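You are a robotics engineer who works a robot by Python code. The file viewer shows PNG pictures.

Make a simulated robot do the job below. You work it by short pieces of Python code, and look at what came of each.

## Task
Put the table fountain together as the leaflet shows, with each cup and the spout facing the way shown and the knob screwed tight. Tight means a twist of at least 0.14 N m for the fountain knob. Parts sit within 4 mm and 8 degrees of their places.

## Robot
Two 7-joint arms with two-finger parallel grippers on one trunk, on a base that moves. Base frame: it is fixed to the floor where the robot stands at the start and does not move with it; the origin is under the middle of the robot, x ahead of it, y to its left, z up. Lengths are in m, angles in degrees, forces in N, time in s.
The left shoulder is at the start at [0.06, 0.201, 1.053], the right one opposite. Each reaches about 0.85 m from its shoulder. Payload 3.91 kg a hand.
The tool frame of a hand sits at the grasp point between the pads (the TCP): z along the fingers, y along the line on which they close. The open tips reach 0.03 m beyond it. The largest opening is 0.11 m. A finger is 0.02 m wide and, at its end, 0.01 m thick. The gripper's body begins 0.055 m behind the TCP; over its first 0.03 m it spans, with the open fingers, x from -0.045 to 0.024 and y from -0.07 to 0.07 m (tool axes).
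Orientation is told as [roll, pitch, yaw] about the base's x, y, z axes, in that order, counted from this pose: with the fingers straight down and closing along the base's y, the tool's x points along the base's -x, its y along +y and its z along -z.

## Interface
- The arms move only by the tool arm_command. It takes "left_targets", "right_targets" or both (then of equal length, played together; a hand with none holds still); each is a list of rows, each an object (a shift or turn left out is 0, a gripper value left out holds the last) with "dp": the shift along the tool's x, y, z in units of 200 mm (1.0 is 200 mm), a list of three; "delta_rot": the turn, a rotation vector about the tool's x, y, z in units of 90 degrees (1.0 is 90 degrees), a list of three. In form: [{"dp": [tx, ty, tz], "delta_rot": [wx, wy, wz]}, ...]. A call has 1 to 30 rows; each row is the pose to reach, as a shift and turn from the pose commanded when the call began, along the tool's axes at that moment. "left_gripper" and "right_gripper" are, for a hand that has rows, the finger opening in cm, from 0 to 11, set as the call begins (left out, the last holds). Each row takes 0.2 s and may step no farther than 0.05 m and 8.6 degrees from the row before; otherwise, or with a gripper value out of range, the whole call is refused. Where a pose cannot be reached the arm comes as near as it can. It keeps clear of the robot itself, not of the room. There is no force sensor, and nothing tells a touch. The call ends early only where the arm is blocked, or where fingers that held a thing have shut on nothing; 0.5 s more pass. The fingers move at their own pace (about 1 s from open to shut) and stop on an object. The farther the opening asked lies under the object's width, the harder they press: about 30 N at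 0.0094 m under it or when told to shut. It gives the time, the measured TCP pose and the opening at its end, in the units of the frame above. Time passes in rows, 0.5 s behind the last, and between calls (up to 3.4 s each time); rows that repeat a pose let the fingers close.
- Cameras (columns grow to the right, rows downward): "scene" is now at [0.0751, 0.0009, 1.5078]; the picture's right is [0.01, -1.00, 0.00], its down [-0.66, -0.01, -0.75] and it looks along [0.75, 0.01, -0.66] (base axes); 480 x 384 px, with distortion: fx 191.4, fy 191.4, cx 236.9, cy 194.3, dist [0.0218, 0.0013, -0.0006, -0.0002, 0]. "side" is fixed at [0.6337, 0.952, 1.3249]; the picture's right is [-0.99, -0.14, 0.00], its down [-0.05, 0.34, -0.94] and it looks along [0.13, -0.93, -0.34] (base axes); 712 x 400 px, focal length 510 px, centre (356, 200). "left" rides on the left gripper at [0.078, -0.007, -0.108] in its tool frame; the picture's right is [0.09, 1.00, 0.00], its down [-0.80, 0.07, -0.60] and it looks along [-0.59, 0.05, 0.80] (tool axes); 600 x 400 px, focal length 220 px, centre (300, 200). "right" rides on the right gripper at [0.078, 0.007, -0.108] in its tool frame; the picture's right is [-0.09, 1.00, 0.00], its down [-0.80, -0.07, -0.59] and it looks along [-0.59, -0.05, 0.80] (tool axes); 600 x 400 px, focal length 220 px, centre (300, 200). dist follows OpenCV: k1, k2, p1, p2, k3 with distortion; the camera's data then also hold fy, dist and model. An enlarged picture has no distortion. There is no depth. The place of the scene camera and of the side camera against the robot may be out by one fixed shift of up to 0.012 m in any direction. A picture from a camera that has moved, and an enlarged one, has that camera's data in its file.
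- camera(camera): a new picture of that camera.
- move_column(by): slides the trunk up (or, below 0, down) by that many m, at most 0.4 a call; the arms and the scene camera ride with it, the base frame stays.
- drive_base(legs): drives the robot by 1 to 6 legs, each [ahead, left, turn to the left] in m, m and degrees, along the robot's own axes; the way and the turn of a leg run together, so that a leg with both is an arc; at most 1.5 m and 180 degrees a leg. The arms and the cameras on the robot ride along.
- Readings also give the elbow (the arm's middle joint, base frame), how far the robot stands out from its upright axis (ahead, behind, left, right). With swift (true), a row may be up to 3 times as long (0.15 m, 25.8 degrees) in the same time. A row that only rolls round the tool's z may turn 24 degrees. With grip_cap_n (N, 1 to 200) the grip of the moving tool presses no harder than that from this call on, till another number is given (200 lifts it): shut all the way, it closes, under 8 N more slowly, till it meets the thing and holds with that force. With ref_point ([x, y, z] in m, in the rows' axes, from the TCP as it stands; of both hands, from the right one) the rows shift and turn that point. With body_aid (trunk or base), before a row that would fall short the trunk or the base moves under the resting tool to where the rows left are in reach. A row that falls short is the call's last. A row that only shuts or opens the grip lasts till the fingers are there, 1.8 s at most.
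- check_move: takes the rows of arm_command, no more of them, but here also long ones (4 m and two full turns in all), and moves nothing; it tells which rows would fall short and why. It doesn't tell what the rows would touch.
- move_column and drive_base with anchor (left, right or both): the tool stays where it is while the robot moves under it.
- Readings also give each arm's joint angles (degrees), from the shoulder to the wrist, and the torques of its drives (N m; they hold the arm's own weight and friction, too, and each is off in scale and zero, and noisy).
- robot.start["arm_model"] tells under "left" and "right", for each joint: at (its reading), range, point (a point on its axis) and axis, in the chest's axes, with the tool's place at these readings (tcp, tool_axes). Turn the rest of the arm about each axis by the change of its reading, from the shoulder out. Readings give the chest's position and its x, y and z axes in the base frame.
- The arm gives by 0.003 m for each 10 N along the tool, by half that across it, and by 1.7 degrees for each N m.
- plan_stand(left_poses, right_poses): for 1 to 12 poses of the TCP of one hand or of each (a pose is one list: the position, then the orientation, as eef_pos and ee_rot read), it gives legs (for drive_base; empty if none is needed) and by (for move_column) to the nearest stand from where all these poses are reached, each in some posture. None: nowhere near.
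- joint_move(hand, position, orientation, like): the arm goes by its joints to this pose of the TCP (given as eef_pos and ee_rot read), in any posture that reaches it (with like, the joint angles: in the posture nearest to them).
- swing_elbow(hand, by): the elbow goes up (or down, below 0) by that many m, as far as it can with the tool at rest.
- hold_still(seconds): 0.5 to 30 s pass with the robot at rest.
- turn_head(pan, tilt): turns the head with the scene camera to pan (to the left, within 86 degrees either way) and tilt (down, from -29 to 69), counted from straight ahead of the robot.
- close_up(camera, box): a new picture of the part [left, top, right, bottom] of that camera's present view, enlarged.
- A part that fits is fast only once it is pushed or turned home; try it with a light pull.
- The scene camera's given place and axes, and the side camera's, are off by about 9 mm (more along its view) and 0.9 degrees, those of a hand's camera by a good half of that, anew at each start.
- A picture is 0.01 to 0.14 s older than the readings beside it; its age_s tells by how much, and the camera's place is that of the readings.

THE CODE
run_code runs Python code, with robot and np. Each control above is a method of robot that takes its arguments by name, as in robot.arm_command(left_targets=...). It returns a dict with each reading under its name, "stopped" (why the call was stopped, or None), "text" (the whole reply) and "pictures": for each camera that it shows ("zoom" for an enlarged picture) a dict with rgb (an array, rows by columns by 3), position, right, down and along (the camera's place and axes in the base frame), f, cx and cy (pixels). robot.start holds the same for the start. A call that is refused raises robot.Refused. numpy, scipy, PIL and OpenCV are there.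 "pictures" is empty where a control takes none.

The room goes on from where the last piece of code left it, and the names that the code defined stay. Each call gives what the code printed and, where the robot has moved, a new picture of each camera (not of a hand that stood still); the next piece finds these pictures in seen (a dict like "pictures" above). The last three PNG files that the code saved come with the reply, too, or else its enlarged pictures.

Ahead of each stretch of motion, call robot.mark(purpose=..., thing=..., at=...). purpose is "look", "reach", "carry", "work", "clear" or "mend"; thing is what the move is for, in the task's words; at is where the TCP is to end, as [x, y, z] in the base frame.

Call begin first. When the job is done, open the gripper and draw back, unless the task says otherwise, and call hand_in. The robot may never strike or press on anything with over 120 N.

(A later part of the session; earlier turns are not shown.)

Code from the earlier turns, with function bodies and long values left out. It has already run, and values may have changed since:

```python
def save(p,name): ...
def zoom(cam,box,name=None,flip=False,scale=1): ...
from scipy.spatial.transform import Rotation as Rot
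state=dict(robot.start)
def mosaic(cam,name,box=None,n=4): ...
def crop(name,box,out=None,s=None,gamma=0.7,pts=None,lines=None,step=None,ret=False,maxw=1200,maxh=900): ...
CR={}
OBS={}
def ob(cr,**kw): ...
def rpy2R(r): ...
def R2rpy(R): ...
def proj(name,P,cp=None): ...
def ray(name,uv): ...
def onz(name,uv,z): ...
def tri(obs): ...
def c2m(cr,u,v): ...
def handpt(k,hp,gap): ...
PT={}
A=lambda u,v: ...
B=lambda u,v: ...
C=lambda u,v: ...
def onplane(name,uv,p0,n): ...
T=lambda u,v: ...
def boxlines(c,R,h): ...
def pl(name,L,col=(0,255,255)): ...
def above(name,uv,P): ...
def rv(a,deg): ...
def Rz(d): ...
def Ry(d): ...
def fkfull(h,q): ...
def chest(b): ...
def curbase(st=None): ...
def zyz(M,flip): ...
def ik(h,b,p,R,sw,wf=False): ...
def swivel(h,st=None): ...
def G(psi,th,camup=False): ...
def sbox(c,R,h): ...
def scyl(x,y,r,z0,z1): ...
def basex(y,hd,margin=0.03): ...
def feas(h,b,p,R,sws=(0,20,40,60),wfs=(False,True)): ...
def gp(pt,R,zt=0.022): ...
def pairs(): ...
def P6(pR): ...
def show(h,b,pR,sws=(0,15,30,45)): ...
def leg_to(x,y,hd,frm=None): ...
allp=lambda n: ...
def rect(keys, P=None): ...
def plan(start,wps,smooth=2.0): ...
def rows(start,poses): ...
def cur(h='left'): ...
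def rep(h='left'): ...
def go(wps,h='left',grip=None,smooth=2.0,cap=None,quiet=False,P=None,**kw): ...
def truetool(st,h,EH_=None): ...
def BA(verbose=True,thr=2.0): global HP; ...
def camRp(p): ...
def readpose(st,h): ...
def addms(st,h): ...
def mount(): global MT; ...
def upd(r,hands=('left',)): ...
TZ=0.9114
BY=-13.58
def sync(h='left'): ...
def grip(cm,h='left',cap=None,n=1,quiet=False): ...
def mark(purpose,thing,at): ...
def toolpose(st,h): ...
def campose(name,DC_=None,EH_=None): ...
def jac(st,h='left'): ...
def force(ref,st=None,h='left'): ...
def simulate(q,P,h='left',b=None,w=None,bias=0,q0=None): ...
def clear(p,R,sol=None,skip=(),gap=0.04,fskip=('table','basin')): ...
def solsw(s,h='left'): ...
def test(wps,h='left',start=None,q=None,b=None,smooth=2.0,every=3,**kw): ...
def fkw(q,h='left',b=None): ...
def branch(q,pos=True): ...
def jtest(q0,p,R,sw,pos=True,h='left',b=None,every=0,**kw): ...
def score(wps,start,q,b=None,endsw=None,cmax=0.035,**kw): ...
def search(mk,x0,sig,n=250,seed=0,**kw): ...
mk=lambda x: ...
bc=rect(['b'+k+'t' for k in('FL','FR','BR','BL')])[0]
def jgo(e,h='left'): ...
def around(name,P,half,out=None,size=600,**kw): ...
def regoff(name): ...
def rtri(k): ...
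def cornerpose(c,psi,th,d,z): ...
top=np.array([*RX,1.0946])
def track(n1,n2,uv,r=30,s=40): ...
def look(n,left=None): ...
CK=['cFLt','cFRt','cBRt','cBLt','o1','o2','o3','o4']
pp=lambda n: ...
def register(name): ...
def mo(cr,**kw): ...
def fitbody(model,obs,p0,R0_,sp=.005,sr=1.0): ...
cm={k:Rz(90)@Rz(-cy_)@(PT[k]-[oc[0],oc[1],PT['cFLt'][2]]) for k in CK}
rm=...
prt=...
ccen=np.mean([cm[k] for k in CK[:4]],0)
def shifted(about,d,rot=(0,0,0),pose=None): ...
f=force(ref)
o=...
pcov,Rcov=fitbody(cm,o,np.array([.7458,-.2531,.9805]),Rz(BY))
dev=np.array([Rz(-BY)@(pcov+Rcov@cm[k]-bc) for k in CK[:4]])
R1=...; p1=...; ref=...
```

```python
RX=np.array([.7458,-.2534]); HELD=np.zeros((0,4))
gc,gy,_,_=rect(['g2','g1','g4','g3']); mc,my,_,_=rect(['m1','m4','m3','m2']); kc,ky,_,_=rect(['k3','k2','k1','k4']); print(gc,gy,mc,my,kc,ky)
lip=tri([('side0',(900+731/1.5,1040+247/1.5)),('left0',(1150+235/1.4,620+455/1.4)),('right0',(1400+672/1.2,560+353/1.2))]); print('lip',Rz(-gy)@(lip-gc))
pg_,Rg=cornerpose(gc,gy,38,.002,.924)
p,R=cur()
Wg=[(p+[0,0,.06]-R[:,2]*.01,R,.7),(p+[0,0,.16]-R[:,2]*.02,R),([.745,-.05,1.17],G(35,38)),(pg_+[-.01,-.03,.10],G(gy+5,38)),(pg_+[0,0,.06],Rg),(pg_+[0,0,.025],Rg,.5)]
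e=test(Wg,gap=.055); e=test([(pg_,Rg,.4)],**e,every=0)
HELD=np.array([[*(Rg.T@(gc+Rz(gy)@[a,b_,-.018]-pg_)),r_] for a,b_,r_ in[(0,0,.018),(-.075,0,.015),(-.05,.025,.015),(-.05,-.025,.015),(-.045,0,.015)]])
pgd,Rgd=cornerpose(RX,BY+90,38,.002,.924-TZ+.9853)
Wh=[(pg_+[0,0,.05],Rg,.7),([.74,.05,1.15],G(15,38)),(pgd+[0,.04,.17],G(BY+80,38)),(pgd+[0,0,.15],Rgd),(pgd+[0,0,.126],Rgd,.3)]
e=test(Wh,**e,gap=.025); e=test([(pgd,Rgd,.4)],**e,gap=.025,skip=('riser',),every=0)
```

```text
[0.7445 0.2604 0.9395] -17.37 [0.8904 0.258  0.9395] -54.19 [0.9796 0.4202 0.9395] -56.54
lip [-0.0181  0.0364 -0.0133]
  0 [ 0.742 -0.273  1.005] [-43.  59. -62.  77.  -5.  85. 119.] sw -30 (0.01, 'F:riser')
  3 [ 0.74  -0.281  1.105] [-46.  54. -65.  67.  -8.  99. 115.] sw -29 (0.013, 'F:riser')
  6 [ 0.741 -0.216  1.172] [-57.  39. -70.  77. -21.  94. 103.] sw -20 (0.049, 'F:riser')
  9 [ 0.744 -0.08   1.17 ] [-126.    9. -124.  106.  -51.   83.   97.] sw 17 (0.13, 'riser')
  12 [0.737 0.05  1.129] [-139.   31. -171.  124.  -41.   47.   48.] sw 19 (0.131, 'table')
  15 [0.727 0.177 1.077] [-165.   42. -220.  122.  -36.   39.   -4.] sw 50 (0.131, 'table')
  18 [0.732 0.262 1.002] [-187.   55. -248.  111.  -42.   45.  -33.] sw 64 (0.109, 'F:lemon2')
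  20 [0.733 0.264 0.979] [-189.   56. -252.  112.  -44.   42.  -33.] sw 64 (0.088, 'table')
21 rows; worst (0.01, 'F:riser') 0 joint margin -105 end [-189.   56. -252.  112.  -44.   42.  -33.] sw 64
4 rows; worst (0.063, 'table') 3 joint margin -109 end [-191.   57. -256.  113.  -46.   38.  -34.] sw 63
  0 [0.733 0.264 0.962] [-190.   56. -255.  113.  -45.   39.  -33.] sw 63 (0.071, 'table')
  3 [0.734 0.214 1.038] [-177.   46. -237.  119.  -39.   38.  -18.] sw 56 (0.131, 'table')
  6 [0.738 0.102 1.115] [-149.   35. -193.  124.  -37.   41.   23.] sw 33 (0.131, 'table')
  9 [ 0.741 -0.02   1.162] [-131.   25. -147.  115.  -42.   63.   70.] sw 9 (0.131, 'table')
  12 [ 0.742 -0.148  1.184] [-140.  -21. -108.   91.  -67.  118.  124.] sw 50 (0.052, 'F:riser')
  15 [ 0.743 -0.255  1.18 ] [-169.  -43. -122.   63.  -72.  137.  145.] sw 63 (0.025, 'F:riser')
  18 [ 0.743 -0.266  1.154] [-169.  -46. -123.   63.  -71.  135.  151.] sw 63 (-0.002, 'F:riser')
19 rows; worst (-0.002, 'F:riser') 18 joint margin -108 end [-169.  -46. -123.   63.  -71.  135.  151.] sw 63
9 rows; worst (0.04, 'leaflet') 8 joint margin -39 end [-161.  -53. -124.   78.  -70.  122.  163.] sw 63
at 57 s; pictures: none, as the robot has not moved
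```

```python
def jbest(q0,p,R,b=None,sws=range(-40,71,10),then=None,verbose=True,**kw):
    out=[]; q0=np.array(q0,float)
    for sw in sws:
        s=ik('left',b or curbase(),np.array(p),R,sw)
        if s is None: continue
        for pos in(True,False):
            q1=branch(s[0],pos); m=fkw(q1,b=b)[2][4]
            if m<6: continue
            o=[fkw(q0+(q1-q0)*t,'left',b) for t in np.linspace(0,1,16)]; c=min(clear(*x,**kw) for x in o)
            L=np.linalg.norm(np.diff([x[0] for x in o],axis=0),axis=1).sum()
            if then is not None:
                P=plan((np.array(p),R),then); oo=simulate(q1,P,'left',b); m=min(m,min(x[4] for x in oo))
            out.append((min(c[0],.04)*1000+min(m,25)-.03*np.abs(q1-q0).sum()-20*L,sw,pos,c,round(m),round(L,2),q1.round(0)))
    out.sort(key=lambda x:-x[0])
    if verbose:
        for x in out[:3]: print('  ',round(x[0],1),*x[1:])
    return jtest(q0,p,R,out[0][1],out[0][2],b=b,**kw)
HB=HELD.copy(); HELD=np.zeros((0,4))
W1=[(p+[0,0,.06]-R[:,2]*.01,R,.7),(p+[0,0,.15]-R[:,2]*.02,R)]
e=test(W1,gap=.055,every=0)
e=jbest(e['q'],pg_+[0,0,.06],Rg,then=[(pg_,Rg)],gap=.055)
HELD=HB
e=jbest(e['q'],pgd+[0,0,.16],Rgd,then=[(pgd,Rgd)],gap=.025,every=3)
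```

```text
7 rows; worst (0.01, 'F:riser') 0 joint margin 7 end [-45.  52. -66.  57. -10. 108. 111.] sw -30
   37.0 50 False (0.038, 'F:riser') 38 0.64 [ -1. -43. -72. 110. -21.  40. -49.]
   37.0 60 False (0.038, 'F:riser') 31 0.65 [ -4. -51. -68. 110. -34.  44. -38.]
   35.9 40 False (0.037, 'F:riser') 39 0.64 [  3. -36. -75. 110.  -5.  38. -62.]
J [-45.  52. -66.  57. -10. 108. 111.] -> [ -1. -43. -72. 110. -21.  40. -49.] worst (0.037, 'F:riser') 1 margin 41
Traceback (most recent call last):
  File "code64", line 24, in <module>
    e=jbest(e['q'],pgd+[0,0,.16],Rgd,then=[(pgd,Rgd)],gap=.025,every=3)
  File "code64", line 10, in jbest
    o=[fkw(q0+(q1-q0)*t,'left',b) for t in np.linspace(0,1,16)]; c=min(clear(*x,**kw) for x in o)
                                                                   ~~~^^^^^^^^^^^^^^^^^^^^^^^^^^^
  File "code64", line 10, in <genexpr>
    o=[fkw(q0+(q1-q0)*t,'left',b) for t in np.linspace(0,1,16)]; c=min(clear(*x,**kw) for x in o)
                                                                       ~~~~~^^^^^^^^^
TypeError: clear() got an unexpected keyword argument 'every'
at 57 s; pictures: none, as the robot has not moved
```

```python
HELD=np.zeros((0,4))
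mark('clear','cover',W1[-1][0])
ok=grip(5.2) and go(W1)
look(20)
e=jbest(state['left_joint angles'],pg_+[0,0,.055],Rg,then=[(pg_,Rg)],gap=.055)
mark('reach','big cup',pg_)
if ok: jgo(e)
look(21,[150,0,600,300])
GK=[a+b for a in 'gmk' for b in '1234']
crop('left21',[200,0,1000,700],'a.png',s=1.3,gamma=.6,pts=[proj('left21',PT[k]) for k in GK])
around('side21',top,.02,'b.png',size=600,gamma=.5); around('scene21',top,.02,'c.png',size=600,gamma=.5)
```

```text
left t 58.1 pos [ 0.7421 -0.2731  0.9974] err mm [-0.1 -0.6  0.3] deg [ 0.03 -0.2   0.07] gap 0.0516 sw -30 
   q [-43.4, 59.6, -61.5, 78.2, -4.3, 83.5, 119.7] tau [-5.57, -13.42, -3.92, -5.08, -0.66, 0.43, 0.04]
left t 60.6 pos [ 0.739  -0.2846  1.1623] err mm [-0.3  0.1 -0.4] deg [ 0.06 -0.26  0.16] gap 0.0516 sw -30 
   q [-45.2, 51.6, -65.7, 57.4, -10.2, 108.3, 111.2] tau [-4.87, -12.18, -3.03, -6.56, -0.63, 0.41, 0.02]
   39.0 50 False (0.04, 'F:riser') 38 0.64 [ -1. -44. -72. 110. -21.  39. -49.]
   38.9 60 False (0.04, 'F:riser') 31 0.65 [ -5. -51. -69. 110. -35.  43. -38.]
   37.8 40 False (0.039, 'F:riser') 39 0.64 [  2. -36. -76. 110.  -5.  37. -62.]
J [-45.  52. -66.  57. -10. 108. 111.] -> [ -1. -44. -72. 110. -21.  39. -49.] worst (0.039, 'F:riser') 1 margin 40
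left t 65.3 pos [0.7324 0.2641 1.0083] err mm [-0.1 -0.1 -0.5] deg [-0.26  0.06  0.05] gap 0.0516 sw 50 
   q [-1.1, -43.7, -72.3, 110.4, -21.1, 39.2, -48.9] tau [3.0, 7.55, 4.27, -4.58, 0.38, -0.52, 0.09]
a.png left21 origin 200 0 scale 1.3
b.png side21 origin 271 160 scale 6.0
c.png scene21 origin 399 214 scale 7.1429
at 65 s; pictures: scene, left, side, a.png, b.png, c.png
```

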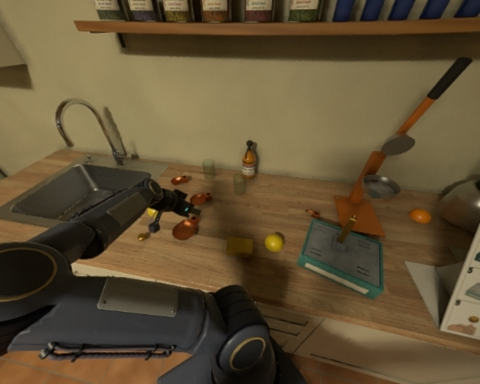

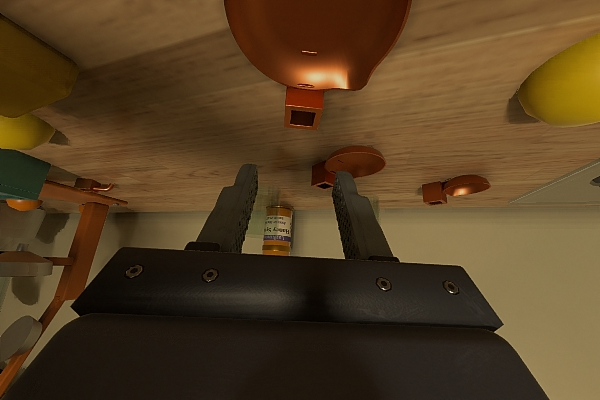

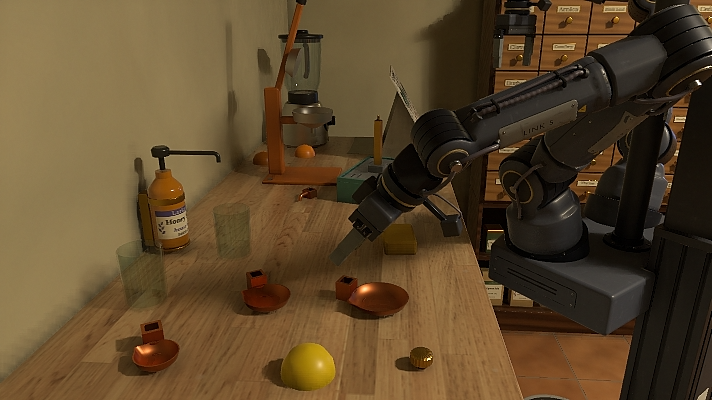

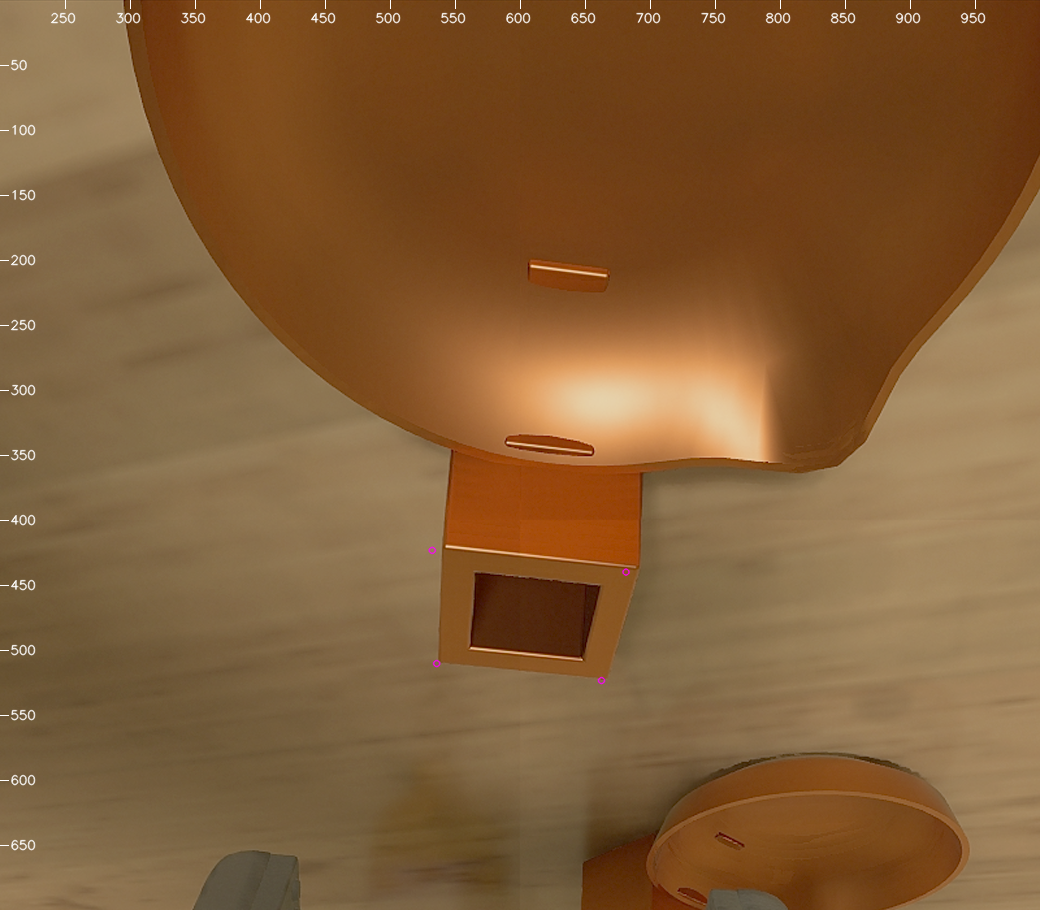

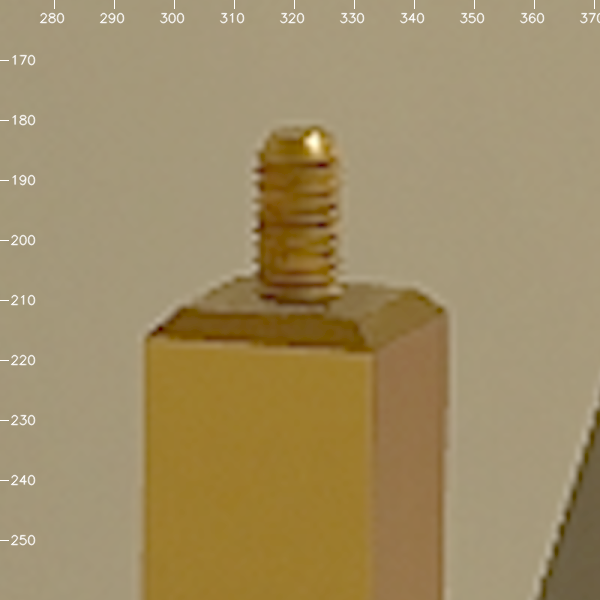

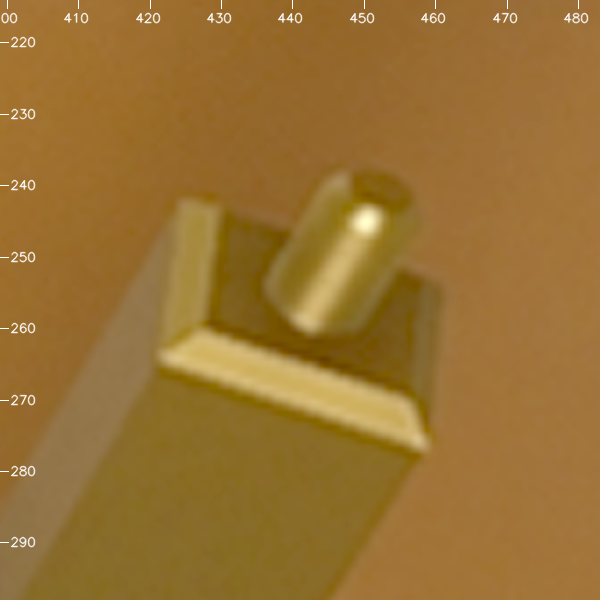

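```python
ob('a.png',g1=(443,545),g2=(639,567),g3=(607,679),g4=(438,662))
c_,y_,u_,w_=rect(None,[onz('left21',OBS[('left21',k)],.9400) for k in('g2','g1','g4','g3')]); print(c_,y_,u_,w_)
gc2=gc+Rz(gy)@[0,(Rz(-gy)@(c_-gc))[1]*.8,0]; gy2=(gy+2*y_)/3
pg_,Rg=cornerpose(gc2,gy2,38,.002,.924); print(gc2,gy2)
go([(pg_,Rg,.45)],grip=4.0,smooth=1.4); grip(0)
mosaic('left','left22',[150,0,450,300]); mosaic('side','side22',[300,250,418,316],6)
crop('side22',[150,50,550,380],'a.png',s=2.5,gamma=.6)
if .022<state['left_finger_gap']<.028:
    mark('carry','big cup',pgd)
    go([(pg_+[0,0,.03],Rg,.6),(pg_+[0,-.03,.08],Rg)])
    mosaic('left','left23',[150,0,450,300])
    save(np.hstack([crop(n,[200,300,1000,900],s=.8,gamma=.6,ret=True) for n in('left22','left23')]),'b.png')
    HELD=HB; e=jbest(state['left_joint angles'],pgd+[0,0,.15],Rgd,then=[(pgd,Rgd)],gap=.025)
    jtest(state['left_joint angles'],*e['start'],solsw(fkw(e['q'])[2]),e['q'][1]>0,gap=.025,every=2)
```

```text
[0.7434 0.2618 0.94  ] -18.39 0.0254 0.0255
[0.7447 0.2611 0.9395] -18.05
left t 66.7 pos [0.7329 0.2642 0.9541] err mm [ 0.1 -0.9  0.3] deg [-0.27  0.19  0.3 ] gap 0.0396 sw 50 
   q [-8.2, -46.0, -82.8, 112.9, -24.8, 31.7, -50.9] tau [2.93, 8.95, 4.23, -3.78, 0.22, -0.48, 0.05]
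left t 67.4 pos [0.7327 0.264  0.9542] err mm [-0.  -1.   0.4] deg [-0.27  0.08 -0.39] gap 0.0255 sw 51 
   q [-8.3, -46.3, -82.7, 112.6, -24.9, 32.3, -51.3] tau [2.8, 8.9, 4.11, -3.63, 0.22, -0.41, 0.08]
a.png side22 origin 150 50 scale 2.5
left t 68.9 pos [0.7333 0.2349 1.0343] err mm [ 0.5 -0.1  0.5] deg [-0.24  0.11 -0.32] gap 0.0253 sw 49 
   q [3.9, -41.5, -64.3, 112.7, -19.0, 40.7, -46.0] tau [2.41, 5.1, 4.13, -5.33, 0.3, -0.61, 0.0]
   5.2 -40 True (0.022, 'F:riser') 8 0.58 [-48.  54. -78.  59.  -3. 107. 103.]
   5.1 -30 True (0.022, 'F:riser') 8 0.58 [-46.  50. -69.  59. -10. 107. 108.]
   4.1 -20 True (0.022, 'F:riser') 6 0.58 [-43.  46. -58.  59. -17. 109. 114.]
J [  4. -42. -64. 113. -19.  41. -46.] -> [-48.  54. -78.  59.  -3. 107. 103.] worst (0.022, 'F:riser') 20 margin 8
   0 [0.731 0.236 1.036] [ 0.59 -0.2  -0.79] (0.133, 'table')
   2 [0.756 0.216 1.04 ] [ 0.45 -0.2  -0.87] (0.133, 'table')
   4 [0.78  0.191 1.049] [ 0.33 -0.17 -0.93] (0.133, 'table')
   6 [0.802 0.158 1.063] [ 0.21 -0.12 -0.97] (0.128, 'F:glass1')
   8 [0.822 0.116 1.081] [ 0.12 -0.04 -0.99] (0.117, 'F:glass1')
   10 [0.835 0.066 1.101] [ 0.06  0.06 -1.  ] (0.127, 'F:glass1')
   12 [0.841 0.008 1.123] [ 0.02  0.17 -0.98] (0.125, 'shelf')
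   14 [ 0.837 -0.057  1.143] [ 0.01  0.29 -0.96] (0.12, 'shelf')
   16 [ 0.82  -0.127  1.16 ] [ 0.03  0.4  -0.92] (0.063, 'F:riser')
   18 [ 0.788 -0.197  1.173] [ 0.08  0.51 -0.86] (0.03, 'F:riser')
   20 [ 0.743 -0.266  1.178] [ 0.14  0.6  -0.79] (0.022, 'F:riser')
J [  4. -42. -64. 113. -19.  41. -46.] -> [-48.  54. -78.  59.  -3. 107. 103.] worst (0.022, 'F:riser') 20 margin 8
at 69 s; pictures: scene, left, side, a.png, b.png
```

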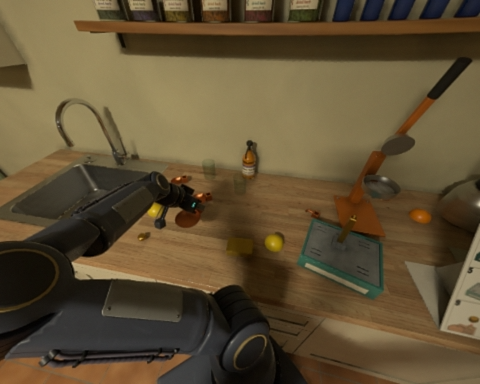

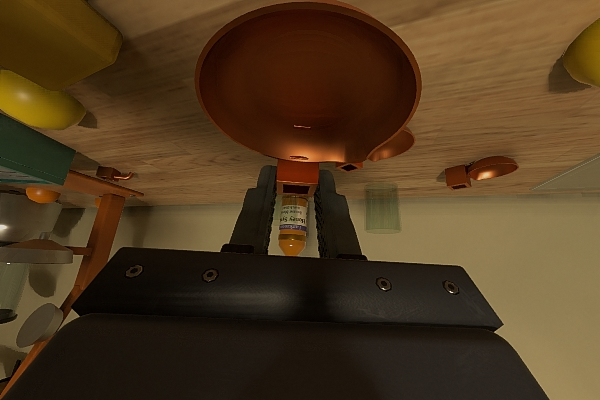

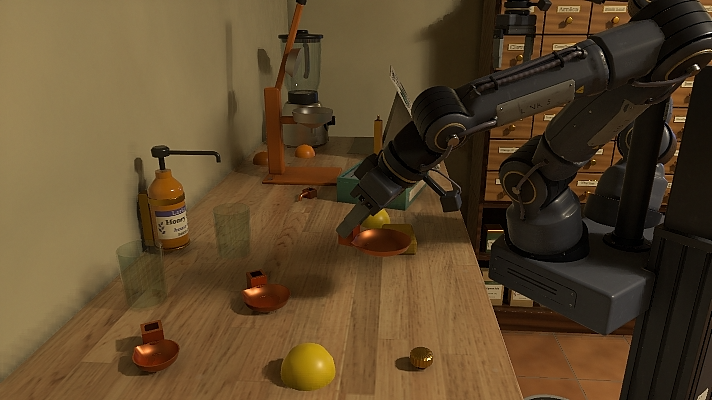

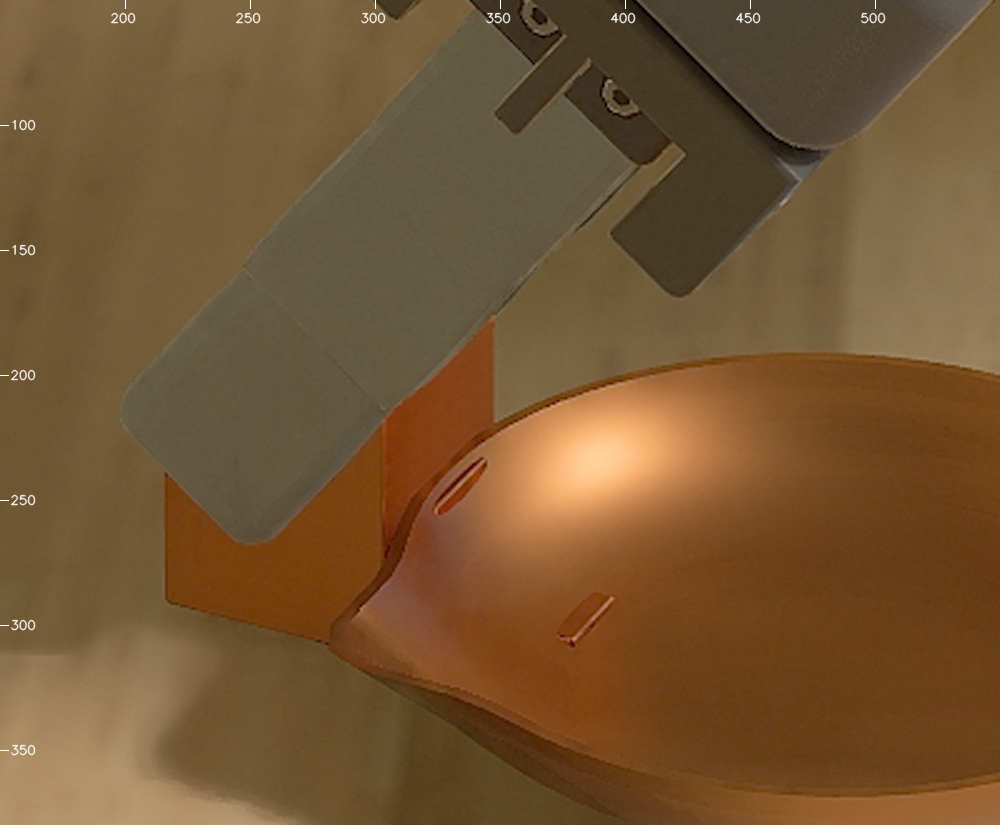

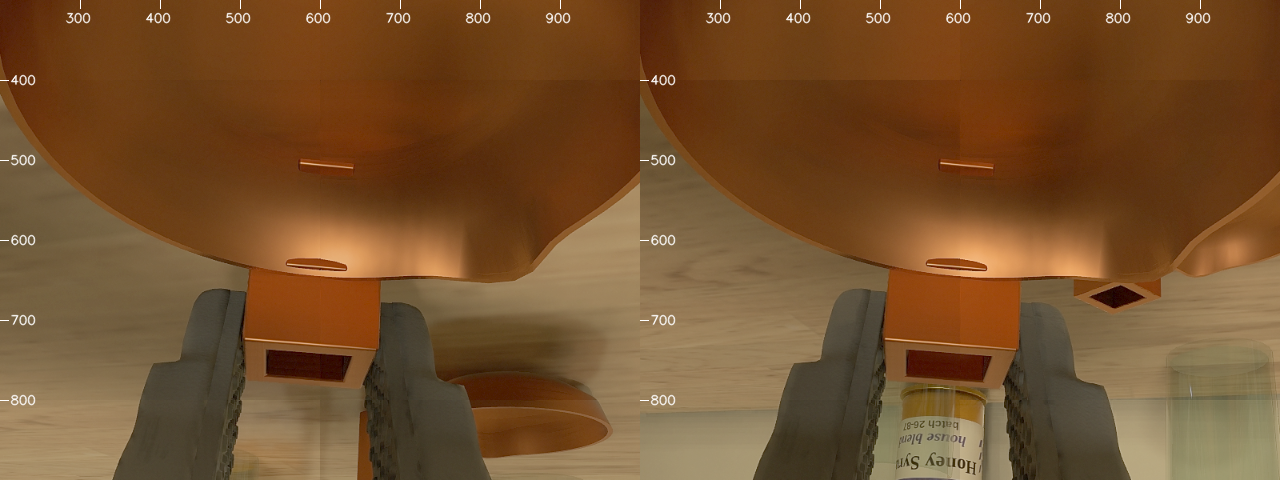

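```python
e=jtest(state['left_joint angles'],pgd+[0,0,.148],Rgd,-30,True,gap=.025)
if jgo(e): go([(pgd+[0,0,.123],Rgd,.3)],smooth=1)
look(24)
sm={a+b+c:np.array([sx*.0127,sy*.0127,z]) for a,sx in(('F',-1),('B',1)) for b,sy in(('L',1),('R',-1)) for c,z in(('b',0),('t',.0288))}
def viewpart(n,model,z0,half=.035):
    for c,o in(('side','a.png'),('scene','b.png'),('right','c.png')):
        nm=f'{c}{n}'
        if c=='right' and proj(nm,np.array([*RX,z0]))[0]>1250: continue
        around(nm,np.array([*RX,z0+.005]),half,o,size=800,gamma=.5,pts=[proj(nm,np.array([*RX,z0])+Rz(BY)@x) for x in model.values()]+[proj(nm,prt+Rz(BY)@x) for x in rm.values()])
viewpart(24,sm,1.1083)
```

```text
J [  4. -42. -64. 113. -19.  41. -46.] -> [-46.  50. -69.  59. -10. 107. 109.] worst (0.02, 'F:riser') 20 margin 8
left t 75.4 pos [ 0.7442 -0.2669  1.1754] err mm [ 1.4 -1.2 -0.3] deg [ 0.3  -0.13 -0.  ] gap 0.0253 sw -30 
   q [-46.8, 49.9, -69.2, 59.2, -10.0, 107.4, 108.4] tau [-5.73, -12.45, -3.4, -6.28, -0.83, 0.25, 0.02]
left t 77.1 pos [ 0.743  -0.2656  1.1505] err mm [ 0.1  0.  -0.2] deg [ 0.27 -0.19 -0.08] gap 0.0253 sw -29 
   q [-47.5, 50.3, -68.8, 63.9, -9.4, 103.2, 110.2] tau [-5.4, -12.19, -3.39, -6.53, -0.77, 0.31, 0.03]
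a.png side24 origin 233 75 scale 4.5455
b.png scene24 origin 379 152 scale 5.2632
at 77 s; pictures: scene, left, side, a.png, b.png
```

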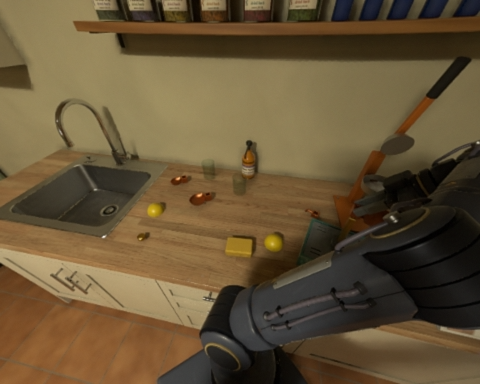

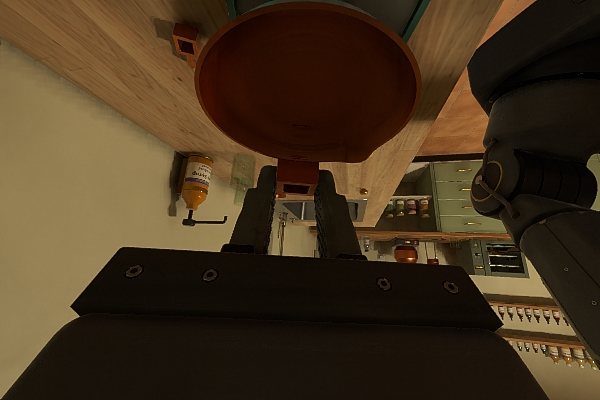

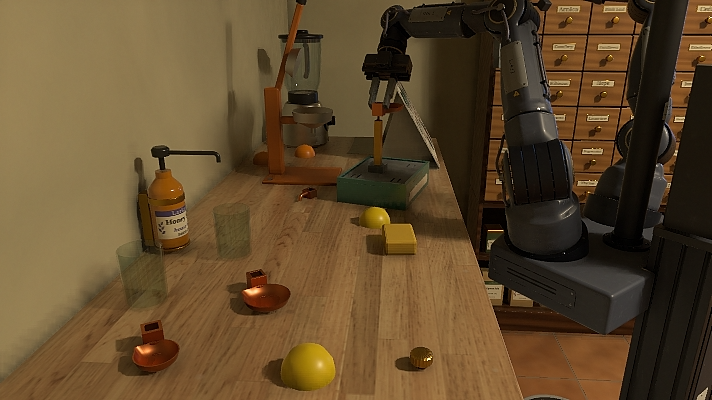

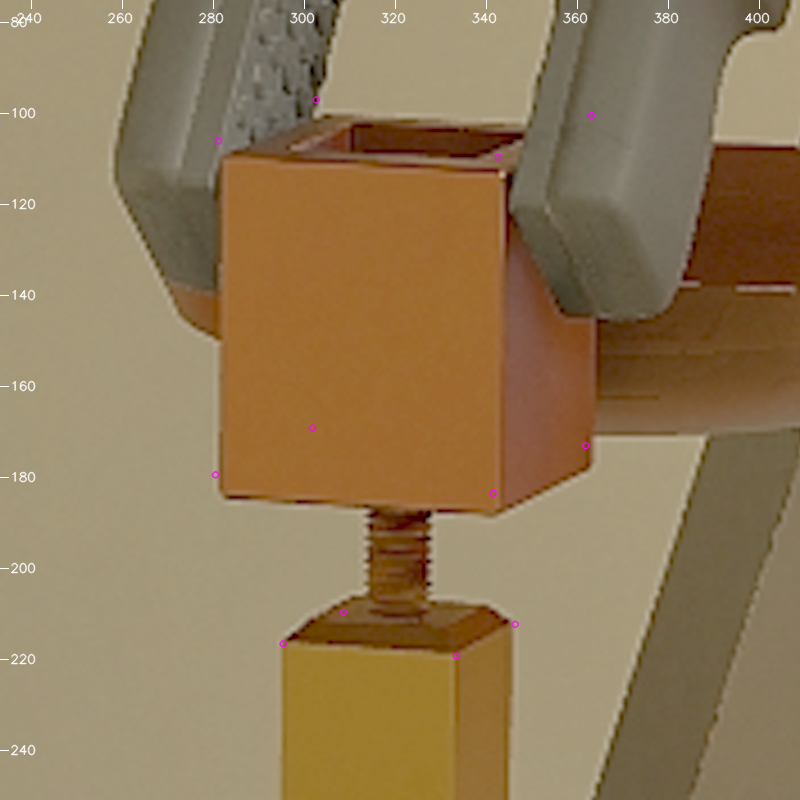

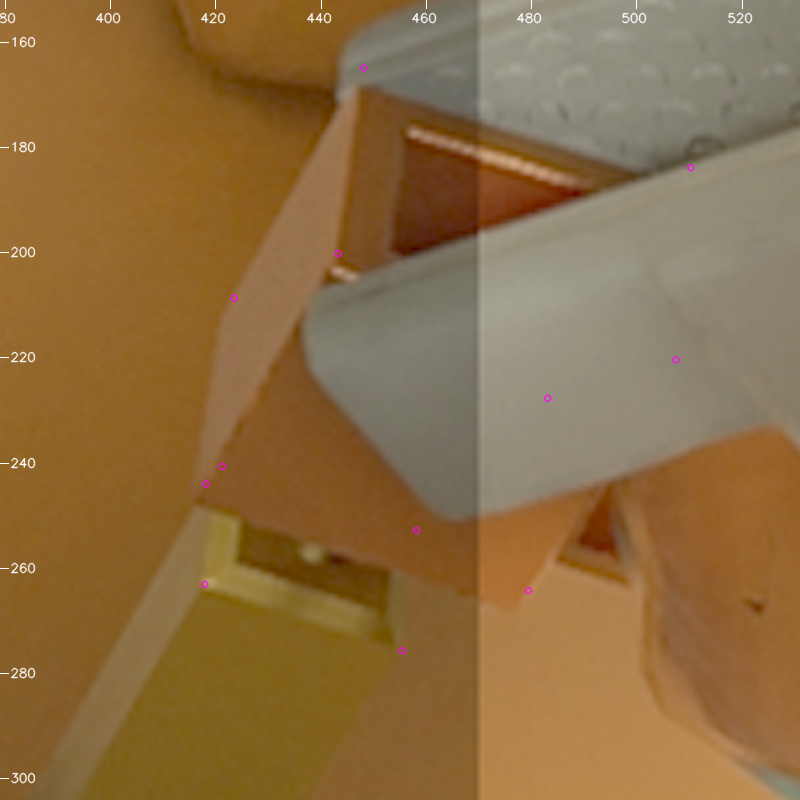

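```python
for k in rm: PT['t'+k]=prt+Rz(BY)@rm[k]
ob('b.png',tFL=(203,587),tFR=(398,651)); register('scene24')
o=mo('a.png',BLt=(221,155),FLt=(504,173),BLb=(220,497),FLb=(499,515),FRb=(593,467))+mo('b.png',BLt=(358,85),FLt=(331,269),FLb=(196,500),FRb=(517,612),BLb=(222,317))
ps,Rs=fitbody(sm,o,np.array([*RX,1.1083]),Rz(BY),sr=.6)
def slide(ps,Rs,zend,name,press=.0012):
    global ref
    d=prt-ps; d[2]=0; rot=np.degrees(Rot.from_matrix(Rz(BY+.1)@Rs.T).as_rotvec()); print('correct',(Rz(-BY)@d*1e3).round(2),rot.round(2))
    assert np.linalg.norm(d)<.006
    ref=dict(state); p1,R1=shifted(ps,d,rot); at=lambda z:p1+[0,0,z-ps[2]]
    mark('carry',name,at(zend))
    if zend<1.06:
        go([(at(1.099),R1,.15),(at(1.086),R1,.1)],smooth=1); f=force(ref); print(f)
        if not(f[2]>-6 and (toolpose(state,'left')[0]-cur()[0])[2]<.0027): print('HELD UP'); return False
        go([(at(zend+.008),R1,.4),(at(zend-press),R1,.12)],smooth=1.5)
    else: go([(at(1.099),R1,.15),(at(1.088),R1,.1),(at(zend-press),R1,.15)],smooth=1)
    print(force(ref)); return True
slide(ps,Rs,.9853,'big cup')
look(25); crop('side25',[170,150,520,560],'a.png',s=2.2,gamma=.5); crop('scene25',[200,150,620,520],'b.png',s=2,gamma=.5)
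```

```text
reg scene24 [ 0.  -0.1  0.1] [-0.01 -0.01 -0.01] max res 0.3
fit d mm [-0.51  0.1  -1.69] deg [ 0.56  0.17 -0.16] sd [0.14 0.16 0.12] [0.33 0.28 0.36] 
 res [ 0.5  1.1 -0.3  0.4  0.2 -0.7 -0.2 -0.8 -0.4 -0.2 -0.3  0.3 -0.   0.4 -0.1  0.1 -0.1 -0.4  0.5 -0.2]
correct [ 0.57 -0.19  0.  ] [-0.56 -0.17  0.26]
left t 78.4 pos [ 0.7437 -0.2649  1.1295] err mm [ 0.4  0.6 -0.7] deg [ 0.04 -0.13 -0.22] gap 0.0253 sw -29 
   q [-47.7, 50.8, -68.4, 67.3, -8.4, 99.5, 111.9] tau [-4.84, -11.63, -3.43, -6.5, -0.69, 0.27, 0.04]
[ 0.62 -0.21 -0.99  0.06  0.05  0.07]
left t 80.4 pos [ 0.7427 -0.2645  1.03  ] err mm [-0.5  1.   1.7] deg [ 0.11 -0.31 -0.31] gap 0.0253 sw -30 
   q [-45.8, 56.6, -64.8, 78.1, -4.5, 85.5, 117.2] tau [-4.19, -11.26, -2.55, -5.15, -0.07, 0.14, 0.04]
[-0.14  0.96 -5.55 -0.12  0.08  0.05]
a.png side25 origin 170 150 scale 2.2
b.png scene25 origin 200 150 scale 2
at 80 s; pictures: scene, left, side, a.png, b.png
```

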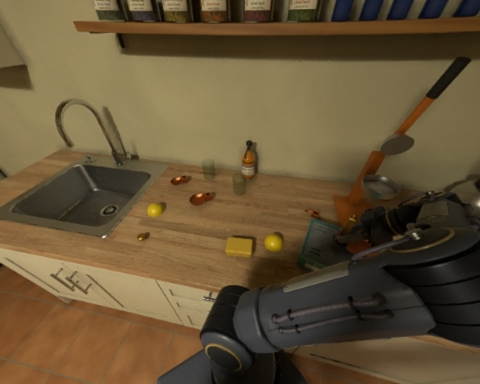

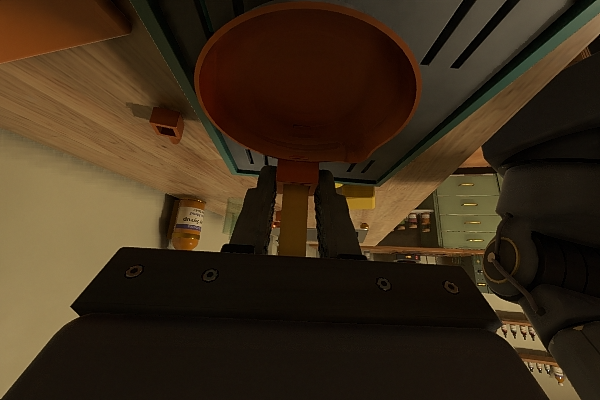

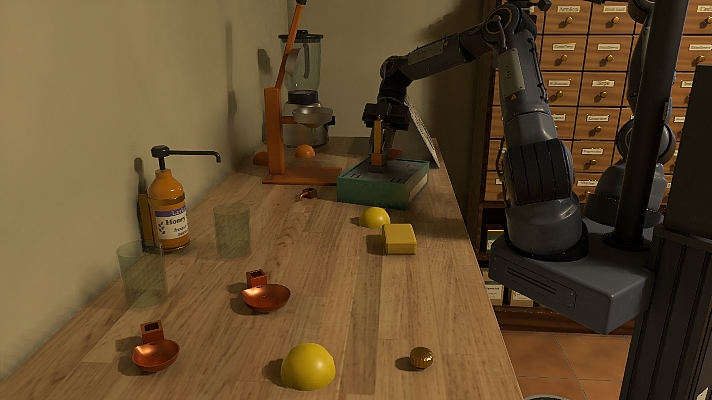

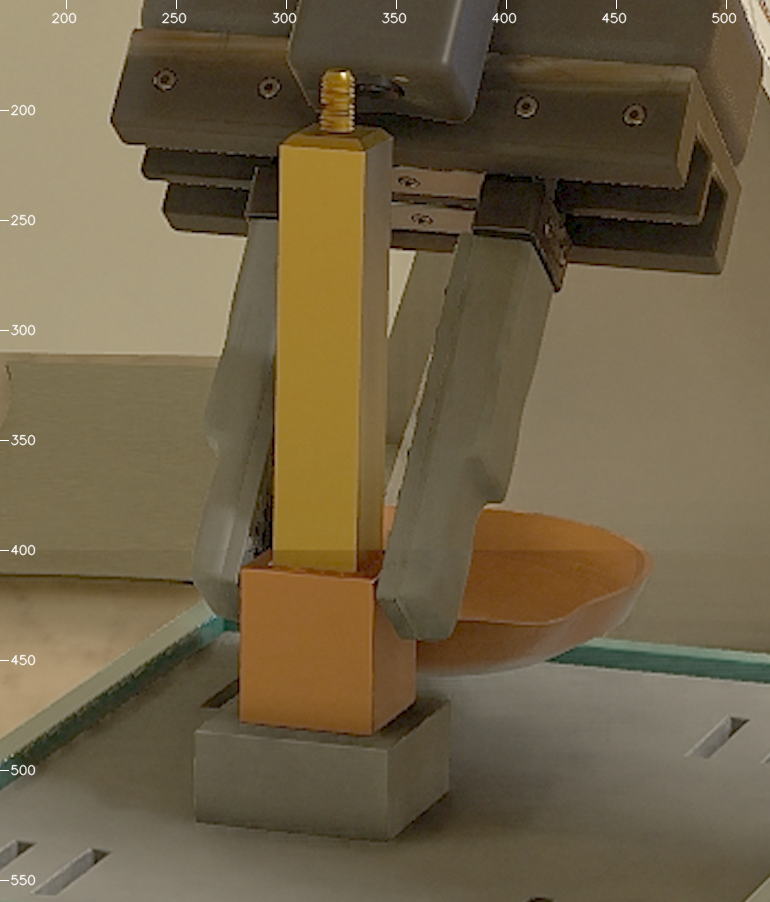

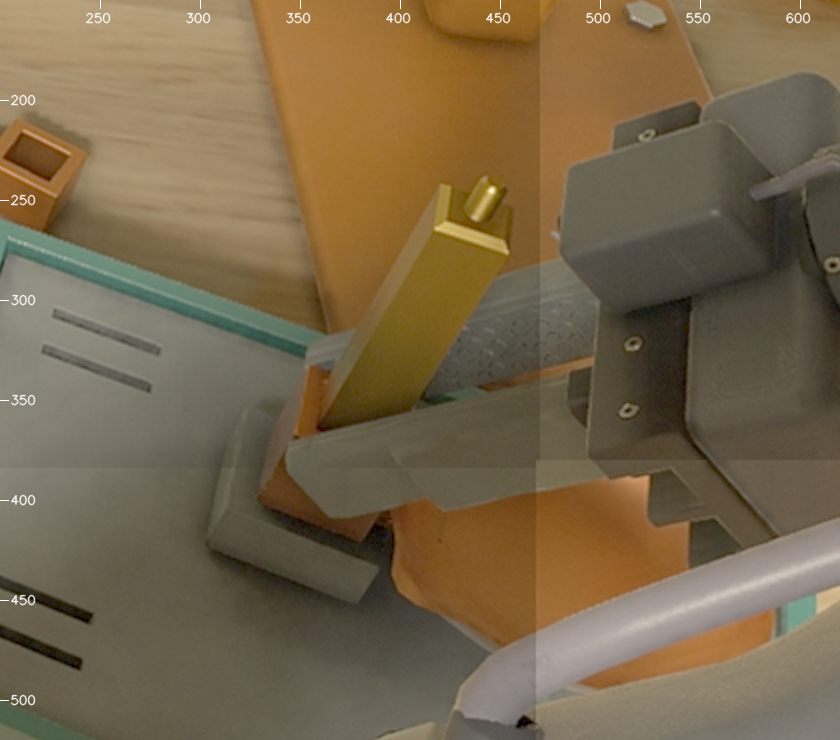

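```python
print('lips',Rz(-my)@(onz('side0',(900+97/1.5,1040+192/1.5),.926)-mc),Rz(-ky)@(onz('side0',(480+165/3,1240+462/3),.926)-kc))
HELD=np.zeros((0,4)); p,R=cur()
pm,Rm=cornerpose(mc,my,6,.0075,.9258); pmd,Rmd=cornerpose(RX,BY,6,.0075,.9258-TZ+1.0141); print(pm,pmd)
W1=[(p+[0,0,.05]-R[:,2]*.008,R,.7),(p+[0,0,.125]-R[:,2]*.015,R)]
Wm=W1+[([.84,-.03,1.14],G(15,22)),(pm+[-.01,-.03,.10],G(my+5,8)),(pm+[0,0,.06],Rm),(pm+[0,0,.04],Rm,.5)]
e=test(Wm,gap=.04); e=test([(pm,Rm,.4)],**e,every=0)
HM=np.array([[*(Rm.T@(mc+Rz(my)@[a,b_,-.015]-pm)),r_] for a,b_,r_ in[(0,0,.016),(-.065,0,.014),(-.045,.02,.014),(-.045,-.02,.014)]]); HELD=HM
Wn=[(pm+[0,0,.05],Rm,.7),([.85,.1,1.13],G(-42,6)),(pmd+[.01,.05,.13],Rmd),(pmd+[0,0,.115],Rmd),(pmd+[0,0,.095],Rmd,.3)]
e=test(Wn,**e,gap=.025); e=test([(pmd,Rmd,.4)],**e,gap=.025,skip=('riser',),every=0)
HELD=np.zeros((0,4))
e=test(W1,gap=.04,every=0); e=jbest(e['q'],pm+[0,0,.06],Rm,then=[(pm,Rm)]+Wn+[(pmd,Rmd)],gap=.04)
HELD=HM; test([(pm,Rm)]+Wn,**e,gap=.025)
```

```text
lips [-0.0215  0.0316 -0.0135] [-0.0194  0.0245 -0.0135]
[0.89   0.2585 0.9567] [ 0.7451 -0.2532  1.0594]
  0 [ 0.743 -0.266  1.036] [-45.  56. -65.  77.  -4.  87. 117.] sw -30 (0.002, 'F:riser')
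  3 [ 0.742 -0.272  1.132] [-47.  52. -68.  65.  -8. 101. 112.] sw -30 (0.007, 'F:riser')
  6 [ 0.769 -0.205  1.158] [-53.  37. -70.  78. -18.  88.  96.] sw -18 (0.054, 'F:riser')
  9 [ 0.806 -0.113  1.149] [-60.  15. -74.  92. -33.  74.  77.] sw 7 (0.107, 'riser')
  12 [ 0.84  -0.021  1.136] [-64. -17. -69.  94. -54.  78.  56.] sw 48 (0.132, 'table')
  15 [0.856 0.073 1.107] [-59. -34. -67.  91. -60.  83.  22.] sw 68 (0.107, 'F:glass1')
  18 [0.871 0.168 1.076] [-61. -45. -70.  79. -63.  92. -16.] sw 79 (0.078, 'F:glass1')
  21 [0.887 0.251 1.022] [-66. -52. -78.  64. -70.  97. -48.] sw 84 (0.102, 'F:glass1')
  23 [0.89  0.259 0.997] [-67. -55. -79.  64. -71.  96. -51.] sw 84 (0.099, 'glass2')
24 rows; worst (0.002, 'F:riser') 0 joint margin 13 end [-67. -55. -79.  64. -71.  96. -51.] sw 84
5 rows; worst (0.08, 'glass2') 4 joint margin 20 end [-66. -58. -81.  67. -73.  92. -50.] sw 83
  0 [0.89  0.259 0.965] [-66. -58. -81.  67. -73.  92. -50.] sw 83 (0.083, 'glass2')
  3 [0.878 0.211 1.043] [-65. -49. -75.  70. -67.  98. -39.] sw 82 (0.076, 'F:glass1')
  6 [0.851 0.104 1.122] [-67. -38. -69.  77. -57. 101. -16.] sw 77 (0.113, 'F:nozzle')
  9 [ 0.812 -0.022  1.154] [-75. -27. -70.  85. -48.  97.  12.] sw 66 (0.132, 'table')
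  12 [ 0.771 -0.151  1.179] [-109.  -16.  -94.   83.  -40.   96.   39.] sw 52 (0.079, 'F:riser')
  15 [ 0.746 -0.251  1.167] [-141.  -27. -108.   78.  -49.  100.   60.] sw 60 (0.014, 'F:riser')
  17 [ 0.745 -0.253  1.154] [-141.  -28. -108.   80.  -49.   98.   61.] sw 59 (0.001, 'F:riser')
18 rows; worst (0.001, 'F:riser') 17 joint margin -12 end [-141.  -28. -108.   80.  -49.   98.   61.] sw 59
8 rows; worst (0.122, 'strainer') 7 joint margin -11 end [-136.  -32. -110.   93.  -53.   84.   66.] sw 57
6 rows; worst (0.002, 'F:riser') 0 joint margin 9 end [-46.  51. -68.  60.  -9. 106. 110.] sw -30
   34.0 60 False (0.035, 'F:riser') 28 0.74 [-67. -41. -99.  62. -51.  87. -57.]
   33.8 50 False (0.035, 'F:riser') 28 0.74 [ -68.  -36. -109.   62.  -42.   83.  -61.]
   33.5 40 False (0.035, 'F:riser') 25 0.74 [ -72.  -32. -121.   62.  -33.   79.  -65.]
J [-46.  51. -68.  60.  -9. 106. 110.] -> [-67. -41. -99.  62. -51.  87. -57.] worst (0.035, 'F:riser') 0 margin 28
  0 [0.89  0.259 1.005] [-66. -42. -99.  64. -51.  85. -57.] sw 60 (0.102, 'F:glass1')
  3 [0.887 0.248 1.008] [-66. -41. -99.  66. -50.  84. -55.] sw 59 (0.095, 'F:glass1')
  6 [0.862 0.148 1.093] [-61. -27. -90.  75. -40.  86. -36.] sw 52 (0.084, 'F:glass1')
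  9 [0.827 0.028 1.144] [-56. -12. -78.  83. -29.  85. -15.] sw 40 (0.125, 'shelf')
  12 [ 0.786 -0.104  1.17 ] [-56.   2. -70.  85. -19.  84.  10.] sw 25 (0.119, 'F:riser')
  15 [ 0.75 -0.23  1.18] [-54.  20. -65.  78.  -4.  85.  24.] sw 2 (0.028, 'F:riser')
  18 [ 0.745 -0.253  1.154] [-52.  24. -63.  80.  -1.  80.  26.] sw -1 (0.001, 'F:riser')
19 rows; worst (0.001, 'F:riser') 18 joint margin 28 end [-52.  24. -63.  80.  -1.  80.  26.] sw -1
at 80 s; pictures: none, as the robot has not moved
```

```python
HELD=np.zeros((0,4))
mark('clear','big cup',W1[-1][0])
ok=grip(4.2) and go(W1)
e=jtest(state['left_joint angles'],pm+[0,0,.055],Rm,53,False,gap=.042)
mark('reach','middle cup',pm)
if ok: jgo(e)
look(26,[150,0,600,300])
crop('left26',[200,0,1000,750],'a.png',s=1.2,gamma=.6,pts=[proj('left26',PT[k]) for k in GK])
crop('side26',[170,150,520,560],'b.png',s=2,gamma=.5,pts=[proj('side26',PT['t'+k]) for k in rm]); crop('scene26',[200,150,620,520],'c.png',s=2,gamma=.5,pts=[proj('scene26',PT[k]) for k in['tFL','tFR','tBL','tBR','s2','s3']])
```

```text
left t 81.4 pos [ 0.7426 -0.2656  1.0278] err mm [-0.7 -0.1 -0.5] deg [ 0.31 -0.07 -0.2 ] gap 0.0427 sw -30 
   q [-45.7, 56.8, -64.7, 78.3, -4.4, 85.3, 117.3] tau [-5.58, -12.9, -3.94, -5.5, -0.64, 0.3, 0.05]
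left t 83.1 pos [ 0.7406 -0.2748  1.1652] err mm [-0.6 -0.4 -0. ] deg [ 0.28 -0.14 -0.22] gap 0.0427 sw -30 
   q [-46.8, 50.4, -68.1, 59.8, -9.3, 106.3, 110.1] tau [-5.11, -11.6, -3.37, -5.99, -0.77, 0.16, 0.04]
J [-47.  50. -68.  60.  -9. 106. 110.] -> [ -68.  -38. -106.   63.  -45.   83.  -60.] worst (0.038, 'F:riser') 0 margin 32
left t 87.8 pos [0.8905 0.2574 1.0115] err mm [ 0.6 -1.1 -0.2] deg [-0.14  0.19 -0.02] gap 0.0427 sw 53 
   q [-66.9, -38.5, -104.4, 63.4, -45.4, 83.5, -59.4] tau [-0.67, 16.43, 3.93, -4.88, 0.06, 0.04, 0.04]
a.png left26 origin 200 0 scale 1.2
b.png side26 origin 170 150 scale 2
c.png scene26 origin 200 150 scale 2
at 88 s; pictures: scene, left, side, a.png, b.png, c.png
```

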